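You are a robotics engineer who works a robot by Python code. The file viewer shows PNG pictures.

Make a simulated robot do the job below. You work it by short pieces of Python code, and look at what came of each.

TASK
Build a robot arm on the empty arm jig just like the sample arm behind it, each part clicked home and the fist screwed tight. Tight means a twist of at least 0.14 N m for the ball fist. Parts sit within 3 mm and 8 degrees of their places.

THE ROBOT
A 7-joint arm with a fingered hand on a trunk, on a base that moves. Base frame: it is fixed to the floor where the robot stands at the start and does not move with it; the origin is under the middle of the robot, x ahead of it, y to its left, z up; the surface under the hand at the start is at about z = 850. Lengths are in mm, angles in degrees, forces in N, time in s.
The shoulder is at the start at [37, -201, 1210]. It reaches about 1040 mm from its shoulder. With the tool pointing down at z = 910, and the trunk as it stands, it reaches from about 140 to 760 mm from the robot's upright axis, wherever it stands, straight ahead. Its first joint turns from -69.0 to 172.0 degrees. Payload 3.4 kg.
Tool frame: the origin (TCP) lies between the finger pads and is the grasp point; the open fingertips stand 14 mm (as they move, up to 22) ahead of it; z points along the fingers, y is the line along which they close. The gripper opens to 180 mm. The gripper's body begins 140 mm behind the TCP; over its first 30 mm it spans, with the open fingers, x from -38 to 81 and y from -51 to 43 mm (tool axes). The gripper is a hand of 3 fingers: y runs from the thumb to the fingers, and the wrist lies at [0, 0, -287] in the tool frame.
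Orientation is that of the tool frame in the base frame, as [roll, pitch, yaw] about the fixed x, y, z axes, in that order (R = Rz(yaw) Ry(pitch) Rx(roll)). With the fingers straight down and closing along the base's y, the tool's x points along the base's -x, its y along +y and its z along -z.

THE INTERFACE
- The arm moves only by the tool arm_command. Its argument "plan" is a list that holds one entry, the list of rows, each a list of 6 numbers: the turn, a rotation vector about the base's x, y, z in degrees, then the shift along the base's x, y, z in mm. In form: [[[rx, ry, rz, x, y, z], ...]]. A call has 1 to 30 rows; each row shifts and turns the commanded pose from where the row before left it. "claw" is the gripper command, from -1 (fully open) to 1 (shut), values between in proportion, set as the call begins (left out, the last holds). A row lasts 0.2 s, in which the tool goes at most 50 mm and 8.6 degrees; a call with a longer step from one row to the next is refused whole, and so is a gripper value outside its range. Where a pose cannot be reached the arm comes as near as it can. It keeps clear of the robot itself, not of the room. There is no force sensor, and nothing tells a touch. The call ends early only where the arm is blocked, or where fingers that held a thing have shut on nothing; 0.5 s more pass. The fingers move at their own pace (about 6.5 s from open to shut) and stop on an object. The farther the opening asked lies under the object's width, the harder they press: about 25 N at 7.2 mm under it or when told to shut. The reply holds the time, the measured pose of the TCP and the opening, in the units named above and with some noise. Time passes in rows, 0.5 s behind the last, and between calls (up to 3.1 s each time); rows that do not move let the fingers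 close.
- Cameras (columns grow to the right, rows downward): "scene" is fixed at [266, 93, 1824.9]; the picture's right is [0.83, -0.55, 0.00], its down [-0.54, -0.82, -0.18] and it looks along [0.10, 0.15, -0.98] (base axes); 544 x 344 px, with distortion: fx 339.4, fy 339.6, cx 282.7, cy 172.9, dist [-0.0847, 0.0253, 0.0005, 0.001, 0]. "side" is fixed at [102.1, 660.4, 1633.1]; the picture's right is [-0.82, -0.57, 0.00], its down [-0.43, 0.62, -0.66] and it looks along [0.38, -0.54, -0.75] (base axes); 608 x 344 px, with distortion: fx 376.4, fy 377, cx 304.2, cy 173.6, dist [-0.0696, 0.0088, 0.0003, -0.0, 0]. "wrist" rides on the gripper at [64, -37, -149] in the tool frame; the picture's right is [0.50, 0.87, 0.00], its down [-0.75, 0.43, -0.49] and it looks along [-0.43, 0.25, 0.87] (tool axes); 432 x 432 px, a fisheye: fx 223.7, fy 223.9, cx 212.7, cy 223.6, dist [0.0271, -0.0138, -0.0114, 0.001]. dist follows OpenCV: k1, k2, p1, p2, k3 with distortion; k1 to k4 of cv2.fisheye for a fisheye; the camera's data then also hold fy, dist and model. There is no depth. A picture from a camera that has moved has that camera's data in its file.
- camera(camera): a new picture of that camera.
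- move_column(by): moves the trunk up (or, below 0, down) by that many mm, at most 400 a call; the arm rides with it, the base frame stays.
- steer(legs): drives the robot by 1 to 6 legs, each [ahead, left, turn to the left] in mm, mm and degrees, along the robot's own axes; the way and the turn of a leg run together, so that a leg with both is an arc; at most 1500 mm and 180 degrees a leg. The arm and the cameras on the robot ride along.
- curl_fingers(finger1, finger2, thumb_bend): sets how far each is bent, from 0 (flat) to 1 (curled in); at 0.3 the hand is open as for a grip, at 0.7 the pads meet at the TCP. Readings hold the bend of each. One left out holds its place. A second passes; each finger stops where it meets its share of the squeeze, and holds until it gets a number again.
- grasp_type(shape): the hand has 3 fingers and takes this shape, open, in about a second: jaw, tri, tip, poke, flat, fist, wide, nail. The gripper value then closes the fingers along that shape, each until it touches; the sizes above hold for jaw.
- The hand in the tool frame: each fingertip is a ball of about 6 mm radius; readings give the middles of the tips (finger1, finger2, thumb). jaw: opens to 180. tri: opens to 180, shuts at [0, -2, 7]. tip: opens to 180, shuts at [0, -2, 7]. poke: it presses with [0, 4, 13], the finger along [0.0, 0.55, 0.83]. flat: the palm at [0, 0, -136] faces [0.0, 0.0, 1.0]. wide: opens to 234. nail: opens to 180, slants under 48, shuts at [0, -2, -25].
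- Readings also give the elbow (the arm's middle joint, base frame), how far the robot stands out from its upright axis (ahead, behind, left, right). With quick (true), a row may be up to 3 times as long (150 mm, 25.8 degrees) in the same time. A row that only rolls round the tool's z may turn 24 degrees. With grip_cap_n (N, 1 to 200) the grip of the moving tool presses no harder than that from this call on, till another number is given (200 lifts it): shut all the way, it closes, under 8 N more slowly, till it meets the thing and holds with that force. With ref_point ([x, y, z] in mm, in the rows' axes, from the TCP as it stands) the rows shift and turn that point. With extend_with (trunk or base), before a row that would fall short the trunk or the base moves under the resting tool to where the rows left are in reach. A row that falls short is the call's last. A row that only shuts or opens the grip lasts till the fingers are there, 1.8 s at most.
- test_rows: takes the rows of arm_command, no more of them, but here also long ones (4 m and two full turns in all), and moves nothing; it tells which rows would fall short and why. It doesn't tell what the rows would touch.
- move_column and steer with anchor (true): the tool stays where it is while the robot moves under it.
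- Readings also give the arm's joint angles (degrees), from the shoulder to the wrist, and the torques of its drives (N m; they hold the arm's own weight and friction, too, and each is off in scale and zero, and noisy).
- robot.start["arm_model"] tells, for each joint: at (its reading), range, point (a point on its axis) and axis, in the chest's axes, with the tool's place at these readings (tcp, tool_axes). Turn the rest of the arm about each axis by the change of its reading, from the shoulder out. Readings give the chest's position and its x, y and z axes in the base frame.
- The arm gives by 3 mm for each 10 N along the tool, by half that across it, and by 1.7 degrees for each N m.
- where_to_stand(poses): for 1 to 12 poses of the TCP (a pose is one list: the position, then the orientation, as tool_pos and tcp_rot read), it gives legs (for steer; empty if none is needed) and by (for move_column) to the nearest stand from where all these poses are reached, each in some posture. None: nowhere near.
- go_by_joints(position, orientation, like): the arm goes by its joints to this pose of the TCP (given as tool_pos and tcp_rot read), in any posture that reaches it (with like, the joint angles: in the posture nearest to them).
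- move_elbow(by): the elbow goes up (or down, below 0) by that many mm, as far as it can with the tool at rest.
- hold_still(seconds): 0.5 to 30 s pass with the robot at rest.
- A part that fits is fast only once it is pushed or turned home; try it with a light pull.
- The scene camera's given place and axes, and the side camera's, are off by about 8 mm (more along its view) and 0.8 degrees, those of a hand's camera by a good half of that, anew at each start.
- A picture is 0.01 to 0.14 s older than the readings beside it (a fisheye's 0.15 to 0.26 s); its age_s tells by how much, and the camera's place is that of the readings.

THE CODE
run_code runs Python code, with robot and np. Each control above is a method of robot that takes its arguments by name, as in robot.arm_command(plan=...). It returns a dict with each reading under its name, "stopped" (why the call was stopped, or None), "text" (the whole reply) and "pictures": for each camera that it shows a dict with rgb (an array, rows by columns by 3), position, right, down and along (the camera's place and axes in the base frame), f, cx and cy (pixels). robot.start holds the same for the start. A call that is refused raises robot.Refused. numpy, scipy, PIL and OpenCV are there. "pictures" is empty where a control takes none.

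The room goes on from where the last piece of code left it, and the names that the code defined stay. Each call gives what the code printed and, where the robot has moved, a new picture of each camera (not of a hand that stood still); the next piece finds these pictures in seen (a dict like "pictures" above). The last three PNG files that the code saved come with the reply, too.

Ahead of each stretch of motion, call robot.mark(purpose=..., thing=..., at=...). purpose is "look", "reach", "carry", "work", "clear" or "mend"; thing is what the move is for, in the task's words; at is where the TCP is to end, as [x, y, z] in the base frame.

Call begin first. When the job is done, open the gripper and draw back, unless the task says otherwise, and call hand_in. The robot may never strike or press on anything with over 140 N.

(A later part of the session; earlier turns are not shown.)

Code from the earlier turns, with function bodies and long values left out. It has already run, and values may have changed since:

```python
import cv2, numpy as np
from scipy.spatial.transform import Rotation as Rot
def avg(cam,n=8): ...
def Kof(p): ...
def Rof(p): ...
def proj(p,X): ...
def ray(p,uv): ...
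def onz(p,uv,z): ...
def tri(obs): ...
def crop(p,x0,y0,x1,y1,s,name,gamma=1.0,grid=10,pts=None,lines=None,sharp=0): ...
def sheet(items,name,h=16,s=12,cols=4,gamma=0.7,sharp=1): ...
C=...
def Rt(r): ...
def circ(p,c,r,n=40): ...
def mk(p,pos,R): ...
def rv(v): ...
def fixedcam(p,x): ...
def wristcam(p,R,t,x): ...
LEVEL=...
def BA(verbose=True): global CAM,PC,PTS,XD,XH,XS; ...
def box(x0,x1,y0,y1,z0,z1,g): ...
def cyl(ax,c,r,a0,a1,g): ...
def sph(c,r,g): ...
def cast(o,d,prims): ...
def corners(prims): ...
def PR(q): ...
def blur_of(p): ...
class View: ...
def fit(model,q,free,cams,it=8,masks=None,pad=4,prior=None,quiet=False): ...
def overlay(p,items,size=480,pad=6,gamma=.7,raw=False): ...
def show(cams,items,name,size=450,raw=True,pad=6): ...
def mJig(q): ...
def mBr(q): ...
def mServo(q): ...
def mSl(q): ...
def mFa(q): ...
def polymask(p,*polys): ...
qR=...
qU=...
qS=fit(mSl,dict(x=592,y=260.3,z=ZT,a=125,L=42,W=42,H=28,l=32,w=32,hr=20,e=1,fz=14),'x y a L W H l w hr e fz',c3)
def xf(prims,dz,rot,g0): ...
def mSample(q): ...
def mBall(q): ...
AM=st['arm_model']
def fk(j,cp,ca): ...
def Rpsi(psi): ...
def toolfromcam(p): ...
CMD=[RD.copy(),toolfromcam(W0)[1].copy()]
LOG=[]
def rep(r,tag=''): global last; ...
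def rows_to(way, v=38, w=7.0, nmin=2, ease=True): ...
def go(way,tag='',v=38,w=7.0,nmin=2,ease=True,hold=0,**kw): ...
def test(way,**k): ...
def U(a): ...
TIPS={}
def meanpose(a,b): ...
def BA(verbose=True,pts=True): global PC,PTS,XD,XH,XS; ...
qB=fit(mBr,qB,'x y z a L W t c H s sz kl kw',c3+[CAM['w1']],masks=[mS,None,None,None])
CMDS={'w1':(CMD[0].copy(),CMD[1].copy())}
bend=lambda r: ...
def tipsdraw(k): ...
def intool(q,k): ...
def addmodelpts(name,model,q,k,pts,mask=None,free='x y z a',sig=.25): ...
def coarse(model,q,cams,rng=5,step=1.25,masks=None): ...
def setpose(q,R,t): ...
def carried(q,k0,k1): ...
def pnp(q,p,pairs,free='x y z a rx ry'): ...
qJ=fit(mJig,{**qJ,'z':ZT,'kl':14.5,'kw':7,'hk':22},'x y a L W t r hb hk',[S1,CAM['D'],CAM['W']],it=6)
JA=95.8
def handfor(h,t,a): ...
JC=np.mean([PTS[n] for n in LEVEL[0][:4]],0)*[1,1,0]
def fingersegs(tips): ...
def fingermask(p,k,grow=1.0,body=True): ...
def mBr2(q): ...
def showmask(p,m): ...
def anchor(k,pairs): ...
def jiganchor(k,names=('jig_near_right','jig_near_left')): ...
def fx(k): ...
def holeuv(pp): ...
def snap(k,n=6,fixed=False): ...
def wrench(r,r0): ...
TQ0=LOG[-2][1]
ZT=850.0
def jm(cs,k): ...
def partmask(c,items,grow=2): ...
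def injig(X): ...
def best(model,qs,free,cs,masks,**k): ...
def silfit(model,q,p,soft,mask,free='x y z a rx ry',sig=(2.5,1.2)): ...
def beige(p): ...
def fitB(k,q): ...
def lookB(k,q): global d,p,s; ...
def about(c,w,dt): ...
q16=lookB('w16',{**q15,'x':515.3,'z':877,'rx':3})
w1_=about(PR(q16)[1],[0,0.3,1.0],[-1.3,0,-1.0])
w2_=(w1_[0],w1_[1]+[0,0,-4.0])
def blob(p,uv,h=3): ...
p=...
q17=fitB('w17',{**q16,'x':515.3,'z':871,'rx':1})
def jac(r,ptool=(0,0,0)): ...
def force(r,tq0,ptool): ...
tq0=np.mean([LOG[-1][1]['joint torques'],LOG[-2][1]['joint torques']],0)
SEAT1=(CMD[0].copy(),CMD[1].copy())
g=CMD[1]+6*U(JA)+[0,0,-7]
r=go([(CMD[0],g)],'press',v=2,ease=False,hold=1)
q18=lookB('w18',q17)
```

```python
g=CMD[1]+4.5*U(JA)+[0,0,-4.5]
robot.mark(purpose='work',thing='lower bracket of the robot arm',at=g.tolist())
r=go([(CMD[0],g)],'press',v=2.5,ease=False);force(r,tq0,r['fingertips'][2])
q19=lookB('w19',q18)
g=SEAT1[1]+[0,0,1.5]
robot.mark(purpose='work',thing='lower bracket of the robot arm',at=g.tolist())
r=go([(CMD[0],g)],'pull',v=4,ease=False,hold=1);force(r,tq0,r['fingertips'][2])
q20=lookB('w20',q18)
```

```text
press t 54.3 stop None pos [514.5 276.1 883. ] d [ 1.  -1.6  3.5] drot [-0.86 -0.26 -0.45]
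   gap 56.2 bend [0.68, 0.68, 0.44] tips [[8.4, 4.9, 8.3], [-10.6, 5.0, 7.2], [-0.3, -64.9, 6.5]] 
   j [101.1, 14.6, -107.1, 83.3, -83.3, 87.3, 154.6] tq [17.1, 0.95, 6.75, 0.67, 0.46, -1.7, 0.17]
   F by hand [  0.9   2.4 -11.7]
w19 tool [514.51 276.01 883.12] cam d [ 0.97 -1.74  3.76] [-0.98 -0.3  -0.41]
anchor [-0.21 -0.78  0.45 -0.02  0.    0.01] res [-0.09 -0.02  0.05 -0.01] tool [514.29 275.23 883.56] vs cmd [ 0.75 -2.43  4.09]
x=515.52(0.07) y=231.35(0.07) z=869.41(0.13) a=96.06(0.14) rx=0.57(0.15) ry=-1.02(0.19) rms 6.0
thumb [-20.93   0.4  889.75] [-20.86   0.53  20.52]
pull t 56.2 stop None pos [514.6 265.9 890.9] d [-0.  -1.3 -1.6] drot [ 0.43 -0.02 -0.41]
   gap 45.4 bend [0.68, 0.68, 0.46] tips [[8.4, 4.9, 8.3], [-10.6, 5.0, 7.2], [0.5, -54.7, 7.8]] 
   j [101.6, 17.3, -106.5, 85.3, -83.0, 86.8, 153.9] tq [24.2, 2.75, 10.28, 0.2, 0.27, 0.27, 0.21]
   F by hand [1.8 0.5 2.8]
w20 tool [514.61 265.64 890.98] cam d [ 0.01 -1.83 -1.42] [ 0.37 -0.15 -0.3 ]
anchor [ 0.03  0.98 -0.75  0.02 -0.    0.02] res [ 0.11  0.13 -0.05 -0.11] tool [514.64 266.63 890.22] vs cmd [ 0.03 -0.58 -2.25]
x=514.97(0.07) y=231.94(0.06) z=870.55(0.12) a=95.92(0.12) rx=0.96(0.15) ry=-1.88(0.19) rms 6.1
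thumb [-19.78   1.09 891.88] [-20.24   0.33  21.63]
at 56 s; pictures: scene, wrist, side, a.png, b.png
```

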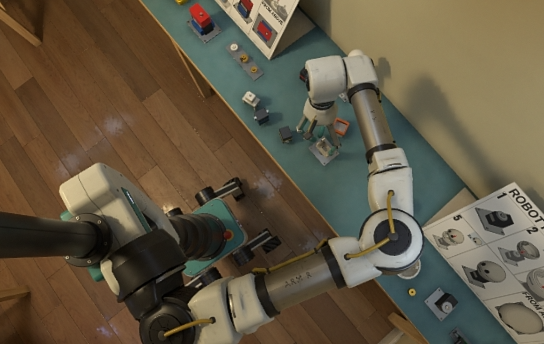

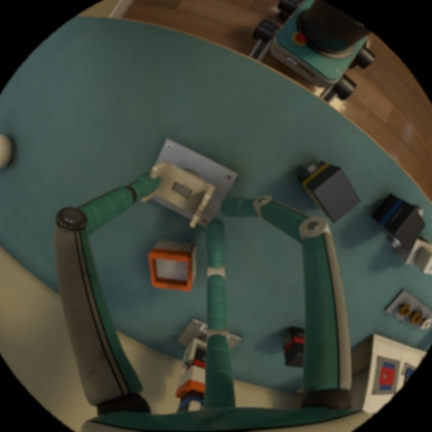

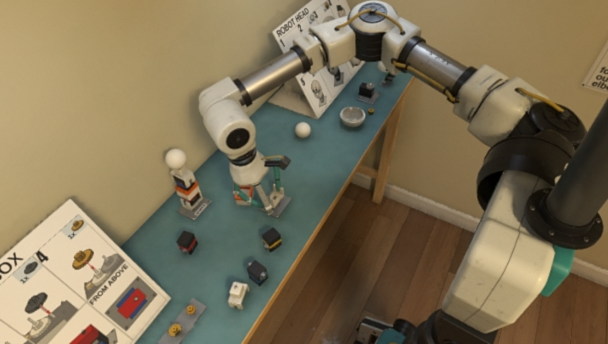

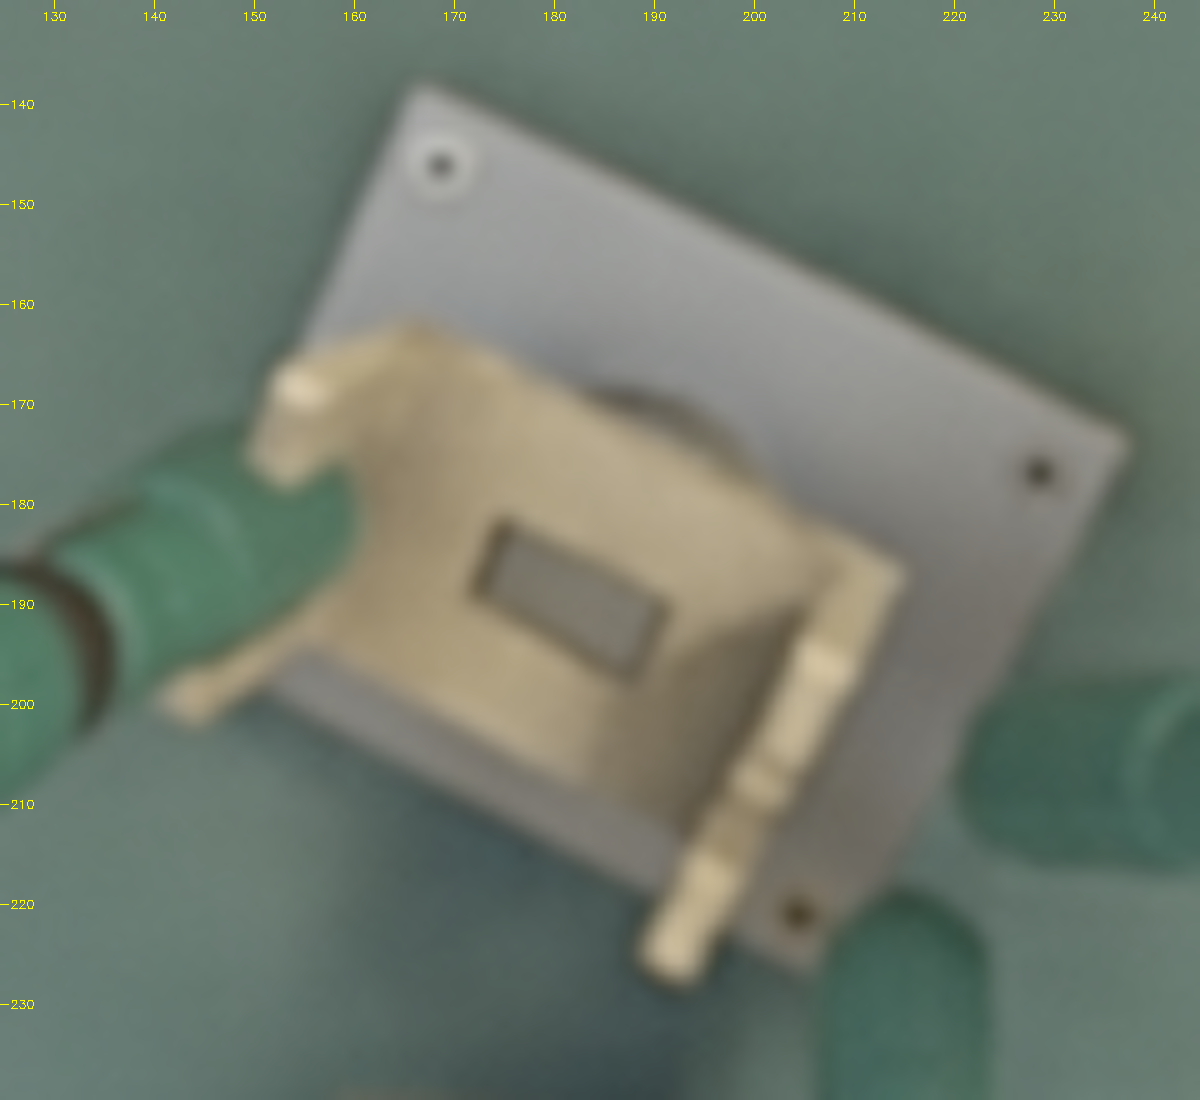

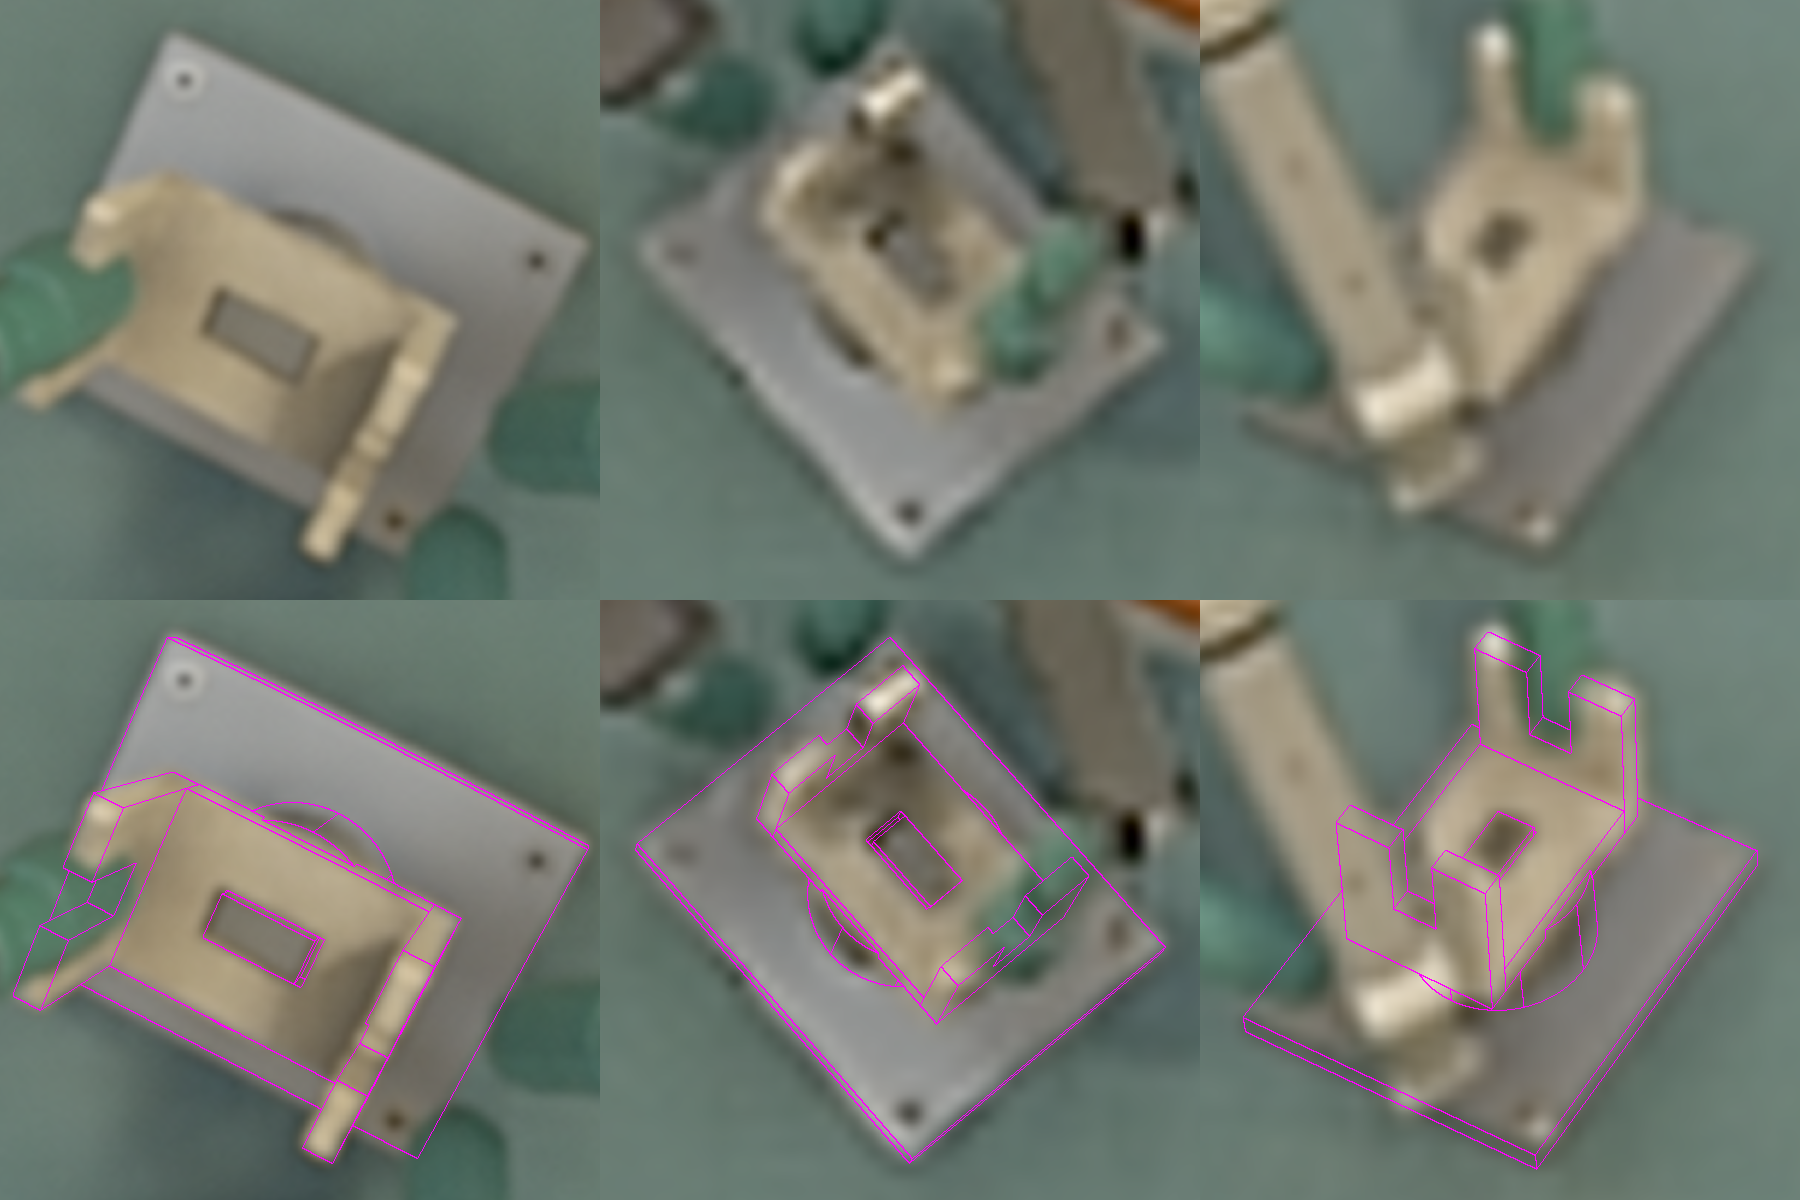

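```python
g=np.array([520,272,935.])
robot.mark(purpose='clear',thing='lower bracket of the robot arm',at=g.tolist())
r=robot.curl_fingers(thumb_bend=0.41);rep(r,'rel');force(r,tq0,r['fingertips'][2])
q21=lookB('w21',q18)
if r['fingertips'][2][1]<-66 and abs(q21['z']-870)<1.5 and abs(q21['rx'])<3:
    r=go([(CMD[0],CMD[1]+[0,0,16]),(Rpsi(6),g)],'rise',v=14,hold=1)
    snap('w22',fixed=True);p=jiganchor('w22');s,d=fx('w22')
    crop(p,125,120,265,240,9,'a.png',0.7,grid=10,sharp=1)
    q22=fitB('w22',q18)
```

```text
rel t 57.5 stop None pos [514.8 267.1 892. ] d [ 0.2 -0.1 -0.5] drot [ 0.34 -0.12 -0.31]
   gap 62.1 bend [0.68, 0.68, 0.41] tips [[8.4, 4.9, 8.3], [-10.6, 5.0, 7.2], [-0.5, -71.9, 6.4]] 
   j [101.7, 17.1, -106.5, 85.1, -82.9, 87.1, 153.8] tq [22.1, 1.98, 8.99, 0.2, 0.65, 0.35, 0.29]
   F by hand [-0.   0.  -0.2]
w21 tool [514.51 266.67 891.38] cam d [-0.37 -0.97 -1.72] [ 0.07 -0.02 -0.23]
anchor [ 0.55 -0.89 -0.28 -0.   -0.01 -0.  ] res [ 0.07 -0.01 -0.13  0.  ] tool [515.07 265.78 891.09] vs cmd [ 0.47 -1.43 -1.38]
x=514.73(0.06) y=232.16(0.05) z=870.41(0.09) a=95.13(0.10) rx=1.47(0.12) ry=-1.90(0.16) rms 6.0
thumb [-37.4    0.6  897.29] [-37.77  -1.09  27.73]
rise t 58.9 stop None pos [519.5 270.3 933.2] d [-0.5 -1.7 -1.8] drot [ 0.11 -0.09 -0.1 ]
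   gap 62.1 bend [0.68, 0.68, 0.41] tips [[8.4, 4.9, 8.3], [-10.6, 5.0, 7.2], [-0.5, -71.9, 6.4]] 
   j [103.1, 24.7, -101.4, 90.9, -81.5, 82.6, 148.7] tq [20.97, 2.38, 9.63, 1.08, 0.74, 0.09, 0.25]
w22 tool [519.83 270.92 933.27] cam d [ 0.16 -0.45 -1.65] [ 0.15 -0.03 -0.13]
anchor [-0.23 -0.97 -0.14 -0.02  0.   -0.01] res [ 0.01 -0.06 -0.06  0.01] tool [519.6  269.95 933.13] vs cmd [-0.4  -2.05 -1.87]
x=515.03(0.08) y=230.58(0.07) z=869.16(0.12) a=95.00(0.12) rx=-0.61(0.18) ry=-1.33(0.24) rms 5.5
thumb [-33.79  -8.99 926.6 ] [-33.76 -10.86  56.79]
at 59 s; pictures: scene, wrist, side, a.png, b.png
```

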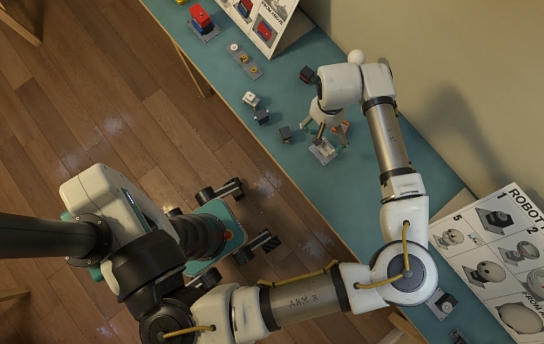

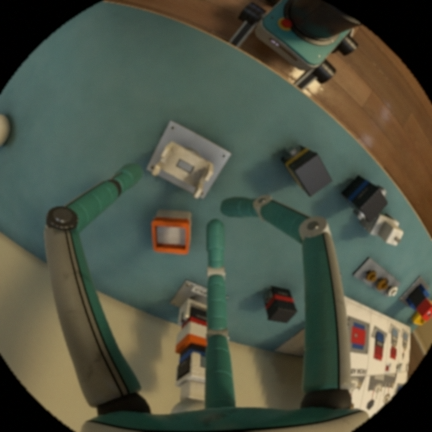

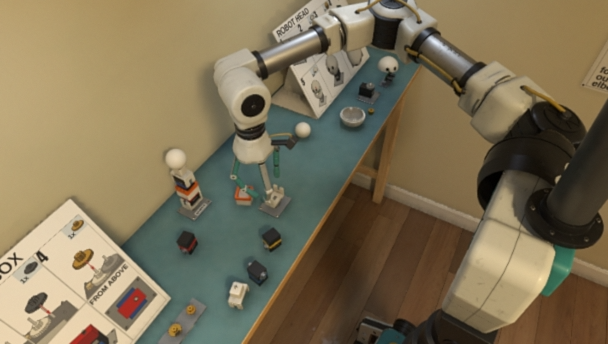

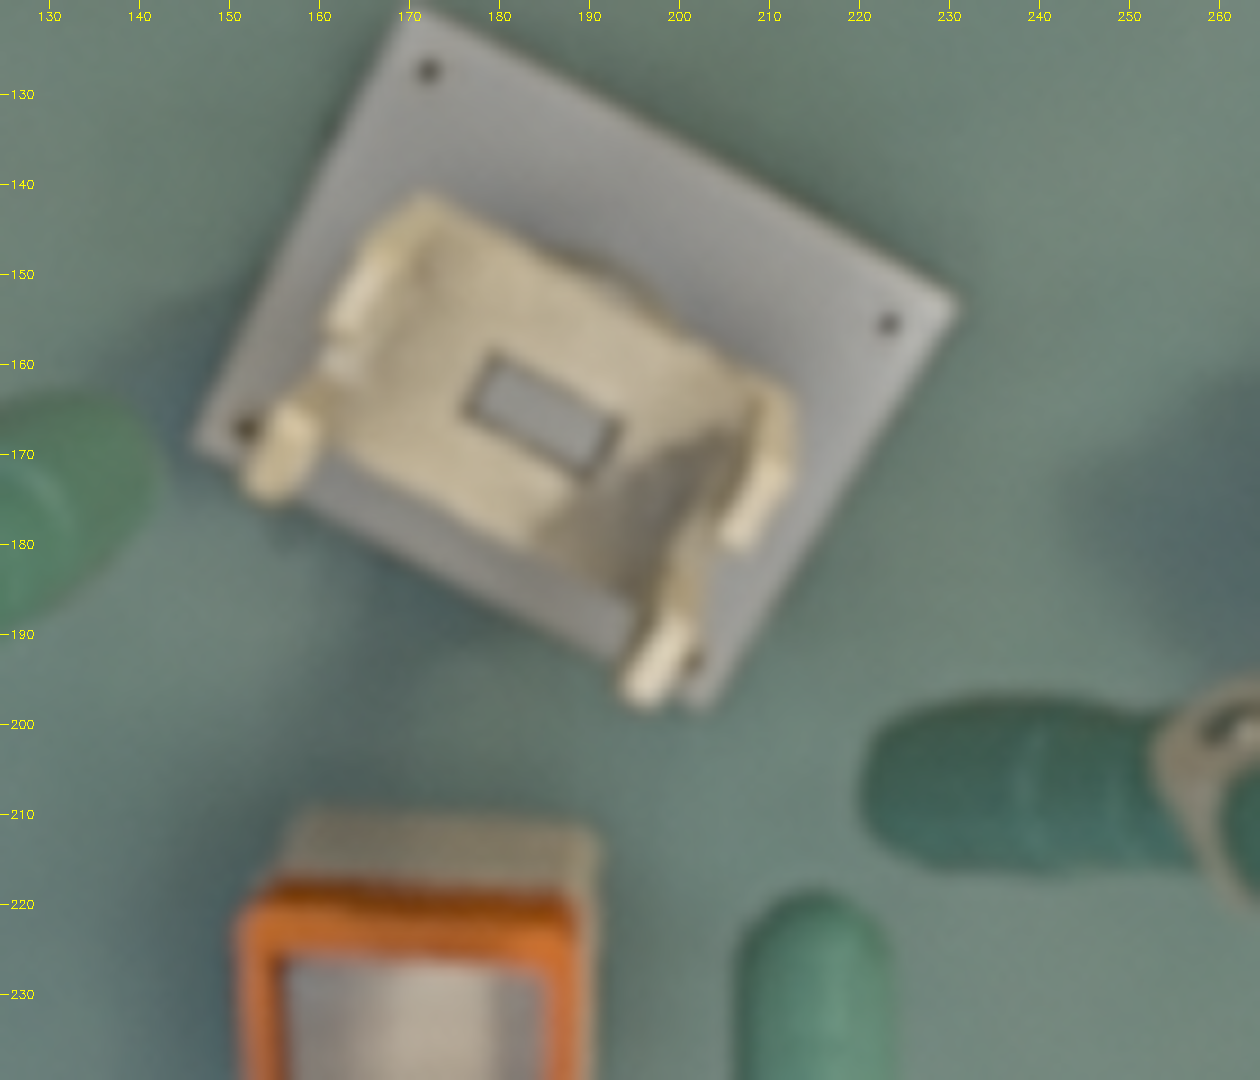

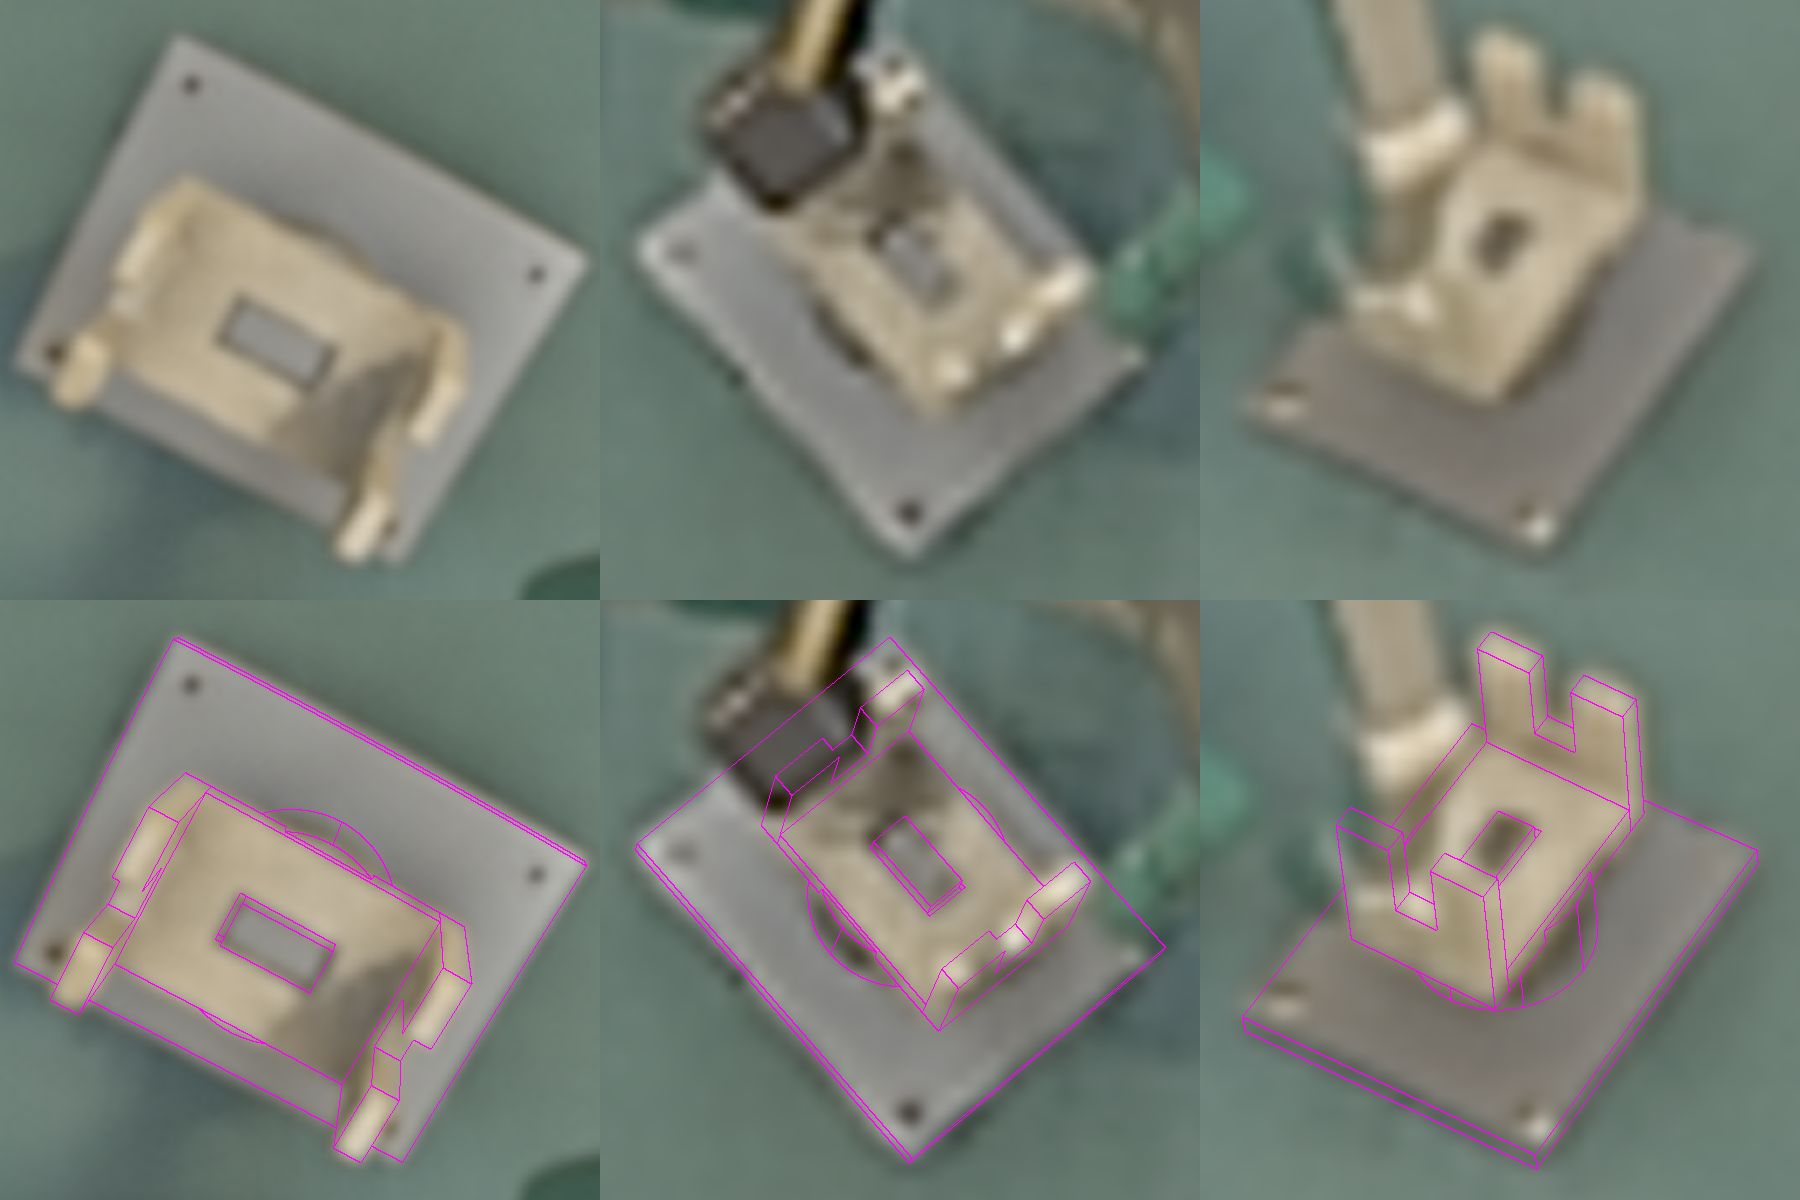

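```python
qBs={**qB,'x':JC[0],'y':JC[1],'z':870,'a':JA,'rx':0,'ry':0};qJ.update(hb=20,hk=25.7,r=15.3,kl=14,kw=7)
def mServo(q):
    L,W,H=q['L'],q['W'],q['H'];o=[box(-L/2,L/2,-W/2,W/2,0,q['b0'],0),box(-L/2,L/2,-W/2,W/2,q['b0'],q['b1'],1),box(-L/2,L/2,-W/2,W/2,q['b1'],H,2)]
    for e in(1,-1): o+=[cyl(0,(0,q['hz']),q['dr'],e*L/2,e*(L/2+q['dl']),4+e),cyl(0,(0,q['hz']),q['hr'],e*L/2,e*(L/2+q['hl']),8+e)]
    return o
for q in(qR,qU): q.update(z=ZT,dr=8,dl=2,hr=3.7,hl=7,H=45.5,L=32.3,W=26.5,b0=16,b1=29.5)
qR['hz']=12;qU['hz']=34.5
qY={**qR,'x':445.2,'y':329.3,'a':80}
for k in('w16','w22'):
    for n in LEVEL[0][:4]:
        if n in('jig_near_right','jig_near_left') or (k,n) in(('w16','jig_far_left'),('w22','jig_far_right')): C[n][k]=blob(CAM[k],proj(CAM[k],PTS[n])[0])
BA(False)
ks=['S','D','W','w7','w16','w22']
def mk_(ks): return [fingermask(CAM[k],k) if k in TIPS else None for k in ks]
qY=fit(mServo,qY,'x y a L W H b0 b1 hz dr dl hr hl',[CAM[k] for k in ks],masks=mk_(ks))
qR=fit(mServo,qR,'x y a L W H b0 b1',[CAM[k] for k in ks],masks=mk_(ks))
qS=fit(mSl,{**qS,'z':ZT,'H':28,'hr':20},'x y a L W H l w hr e',[CAM[k] for k in ks+['w1','w4']],masks=mk_(ks+['w1','w4']))
show([CAM[k] for k in('w7','w16','w22')],[(mServo,qY)],'a.png',500)
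show([CAM[k] for k in('w7','w22','D')],[(mServo,qR)],'b.png',500)
show([CAM[k] for k in('w7','w16','w4')],[(mSl,qS)],'c.png',500)
```

```text
x=445.25(0.04) y=329.47(0.06) a=75.82(0.14) L=32.60(0.10) W=26.73(0.08) H=46.61(0.12) b0=18.21(0.22) b1=27.43(0.18) hz=13.16(0.29) dr=8.66(0.18) dl=1.89(0.17) hr=5.06(0.13) hl=6.75(0.17) rms 2.7
x=604.44(0.08) y=450.35(0.09) a=104.78(0.28) L=32.50(0.14) W=26.58(0.15) H=46.21(0.15) b0=17.84(0.20) b1=28.72(0.18) rms 3.2
x=592.15(0.04) y=261.34(0.03) a=121.00(0.09) L=39.57(0.08) W=40.94(0.09) H=26.84(0.06) l=34.22(0.09) w=28.80(0.07) hr=19.09(0.09) e=-0.28(0.04) rms 4.8
at 59 s; pictures: a.png, b.png, c.png
```

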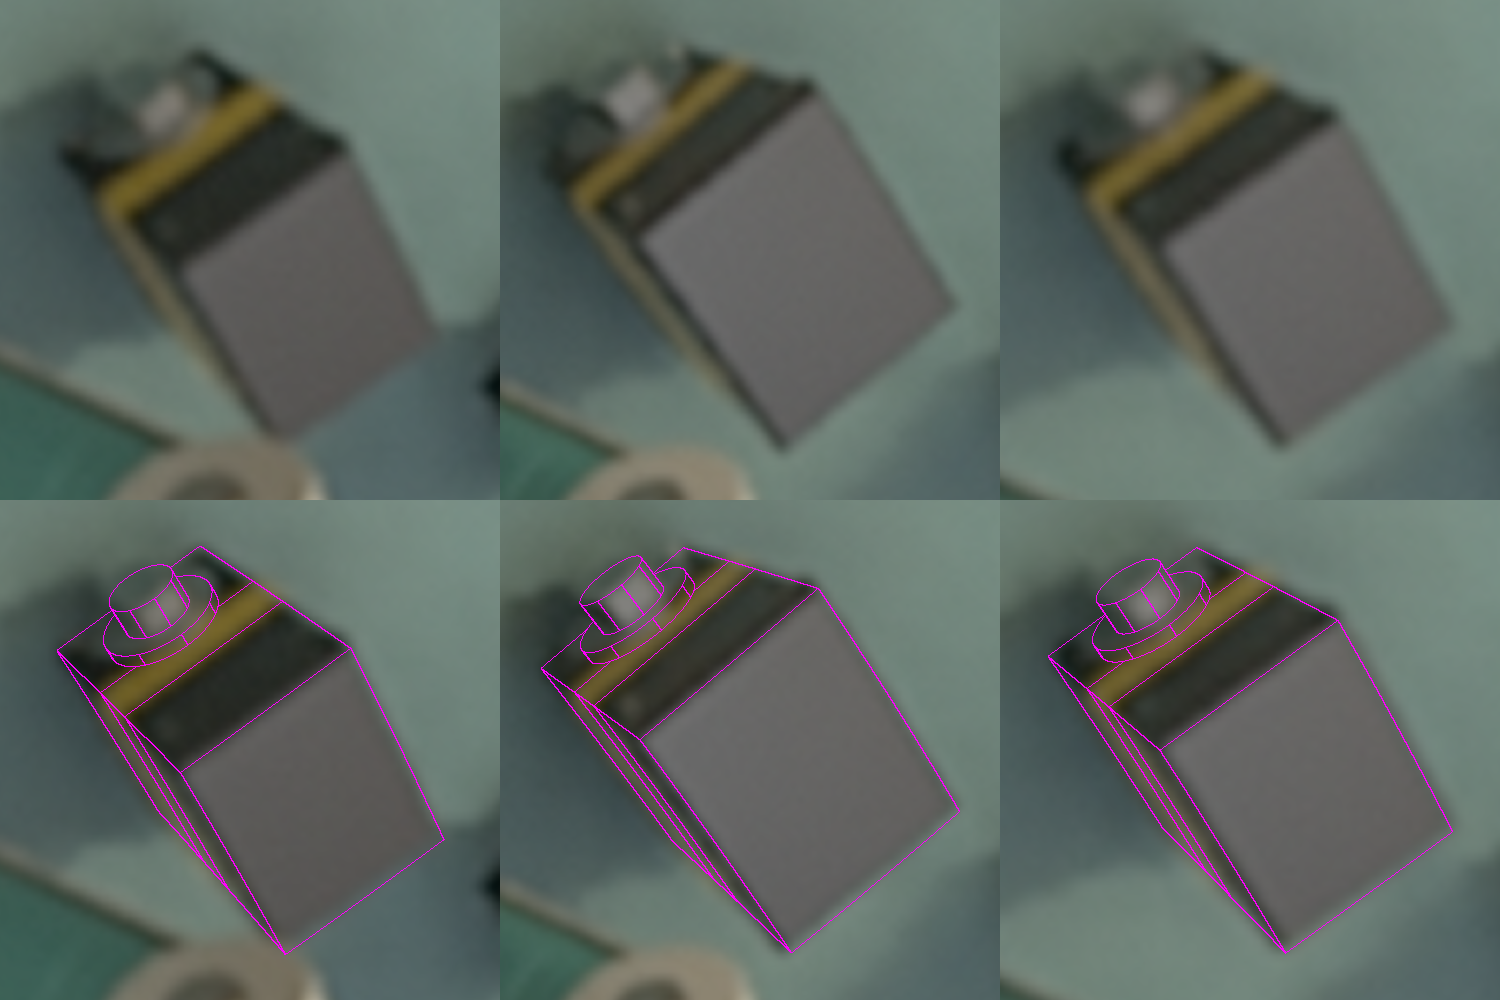

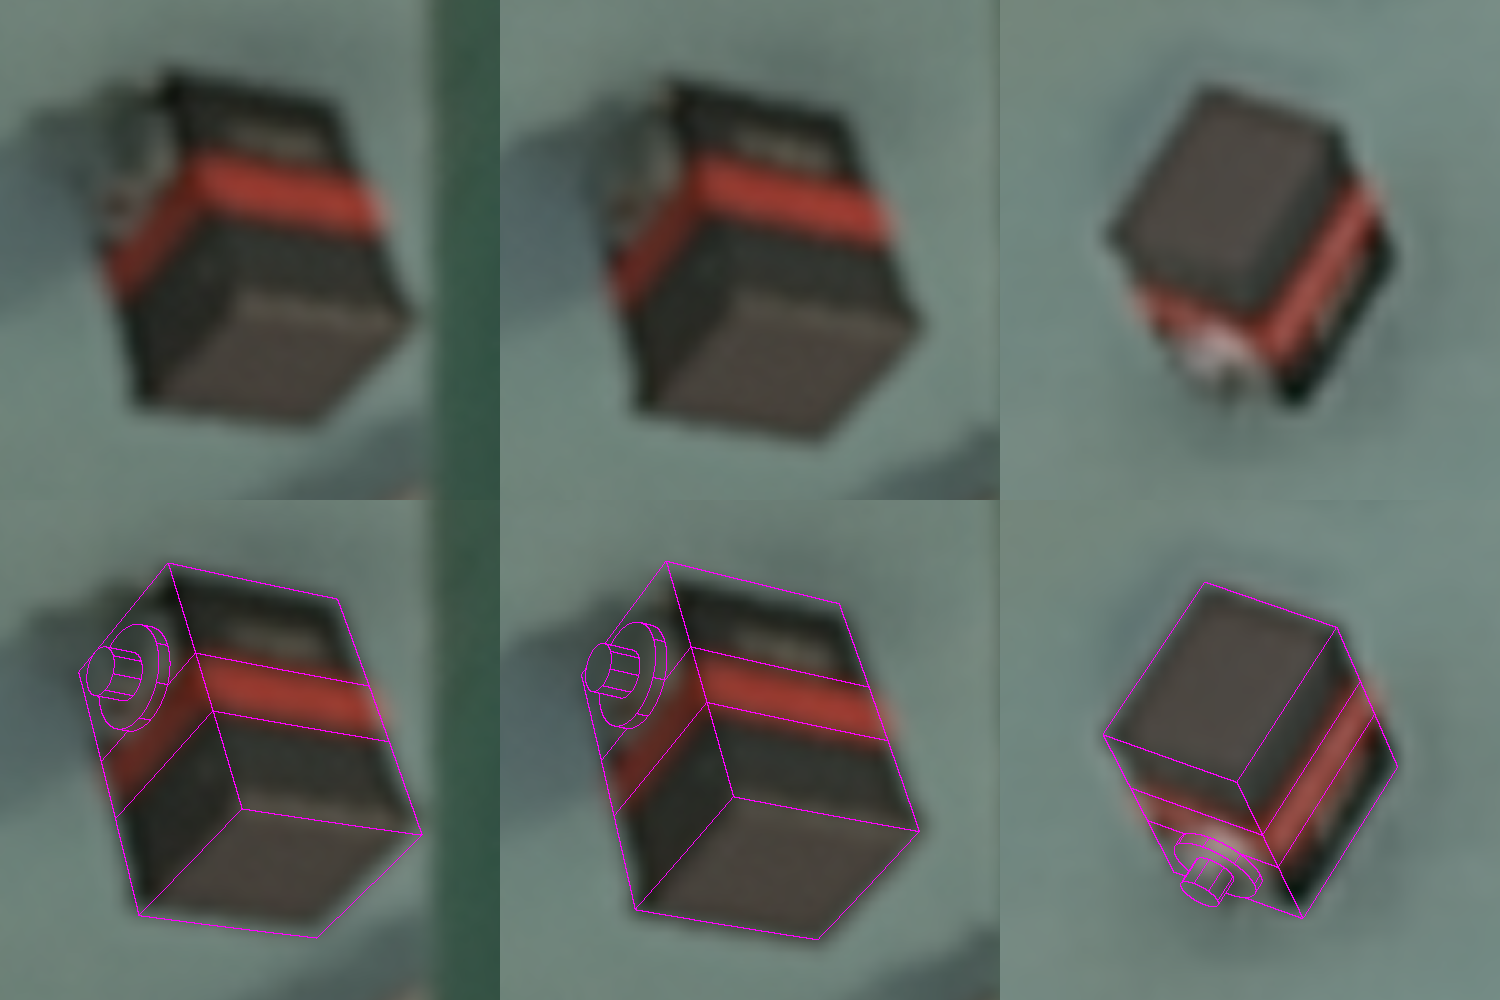

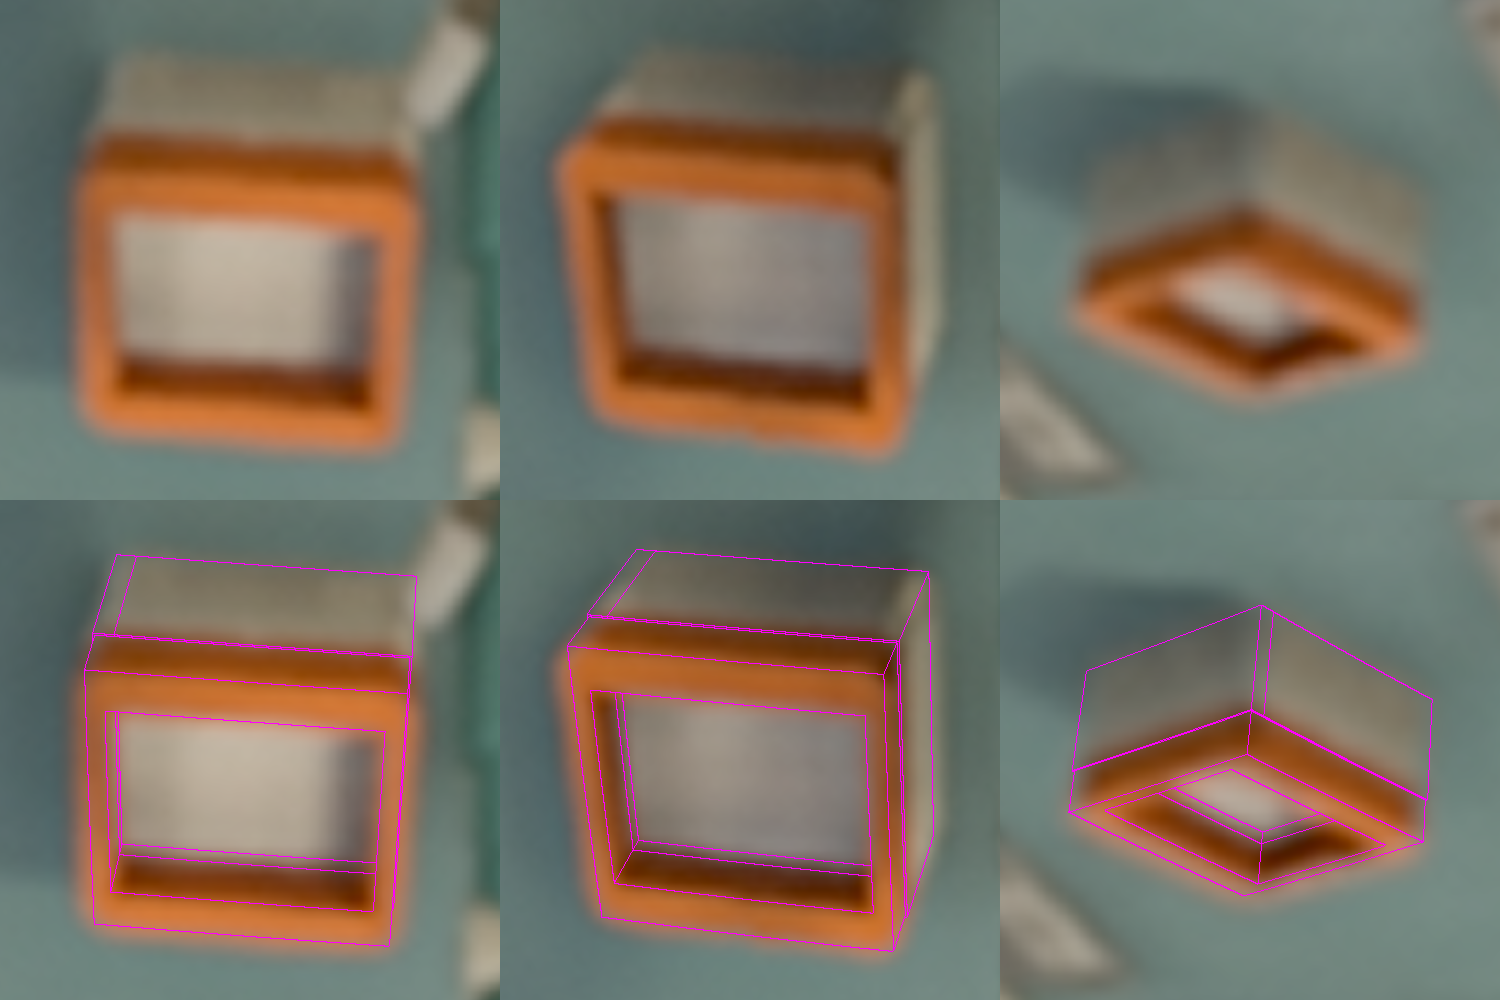

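```python
for q in(qR,qU,qY): q.update(L=32.2,W=26.3,H=46.2,b0=18,b1=28.2,dr=8.7,dl=2,hr=3.8,hl=6.8)
qR['hz']=qY['hz']=12.5;qU['hz']=33.7;qS.update(fz=19,L=40.5,W=41,e=0,H=27.2)
def rebase(k): CMD[1]=CMD[1]+PC[k][1]-CMDS[k][1];CMDS[k]=(CMDS[k][0],PC[k][1].copy())
rebase('w22')
claw=lambda r:(96-r)/44.8-1
def arc(a,b,c,n=4):
    # rounded corner a-b-c
    return [(1-f)**2*np.array(a,float)+2*f*(1-f)*np.array(b,float)+f*f*np.array(c,float) for f in np.linspace(0,1,n+1)[1:]]
def path(pts,R1,f0=0.,f1=.8):
    P_=[CMD[1]]+[np.array(x,float) for x in pts];cum=np.r_[0,np.cumsum(np.linalg.norm(np.diff(P_,axis=0),axis=1))];cum/=cum[-1]
    w=Rot.from_matrix(R1@CMD[0].T).as_rotvec();return [(Rot.from_rotvec(w*np.clip((c-f0)/(f1-f0),0,1)).as_matrix()@CMD[0],x) for c,x in zip(cum[1:],P_[1:])]
g=np.array([qR['x'],qR['y'],894.])-2.5*U(qR['a'])
way=path([CMD[1]+.7*(g+[0,0,42]-CMD[1])]+arc(CMD[1]+.7*(g+[0,0,42]-CMD[1]),g+[0,0,42],g+[0,0,18])+[g],Rpsi(qR['a']-90))
test(way)
robot.mark(purpose='reach',thing='red servo of the robot arm',at=g.tolist())
r=go(way,'toR',v=20,hold=2,claw=claw(34),grip_cap_n=15)
p=snap('r1',fixed=True);s,d=fx('r1')
qR1=fit(mServo,coarse(mServo,qR,[p],3,1,[fingermask(p,'r1')]),'x y z a',[p],masks=[fingermask(p,'r1')]);print(intool(qR1,'r1')[0])
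crop(p,150,160,290,280,9,'a.png',0.7,grid=10,sharp=1,lines=tipsdraw('r1'))
show([p,s,d],[(mServo,qR1)],'b.png',550)
```

```text
every row is in reach
fingertips at the last pose, as now bent (base frame): [[596.0, 453.0, 887.0], [614.0, 457.0, 888.0], [624.0, 380.0, 888.0]]
toR t 62.0 stop None pos [605.6 449.3 896.3] d [0.5 1.4 2.3] drot [ 0.07  0.12 -0.38]
   gap 55.7 bend [0.58, 0.58, 0.58] tips [[29.1, 17.6, 7.7], [-30.0, 16.5, 7.7], [0.1, -34.0, 7.7]] 
   j [96.0, -6.5, -100.9, 47.4, -80.6, 83.5, 128.5] tq [23.44, 3.24, 6.98, 0.71, 0.56, 0.09, 0.3]
r1 tool [605.76 448.9  896.31] cam d [0.84 0.57 2.32] [-0.12 -0.03 -0.22]
x=604.20(0.10) y=449.33(0.16) z=850.63(0.34) a=105.53(0.25) rms 3.2
[ 1.37  0.81 45.68]
at 62 s; pictures: scene, wrist, side, a.png, b.png
```

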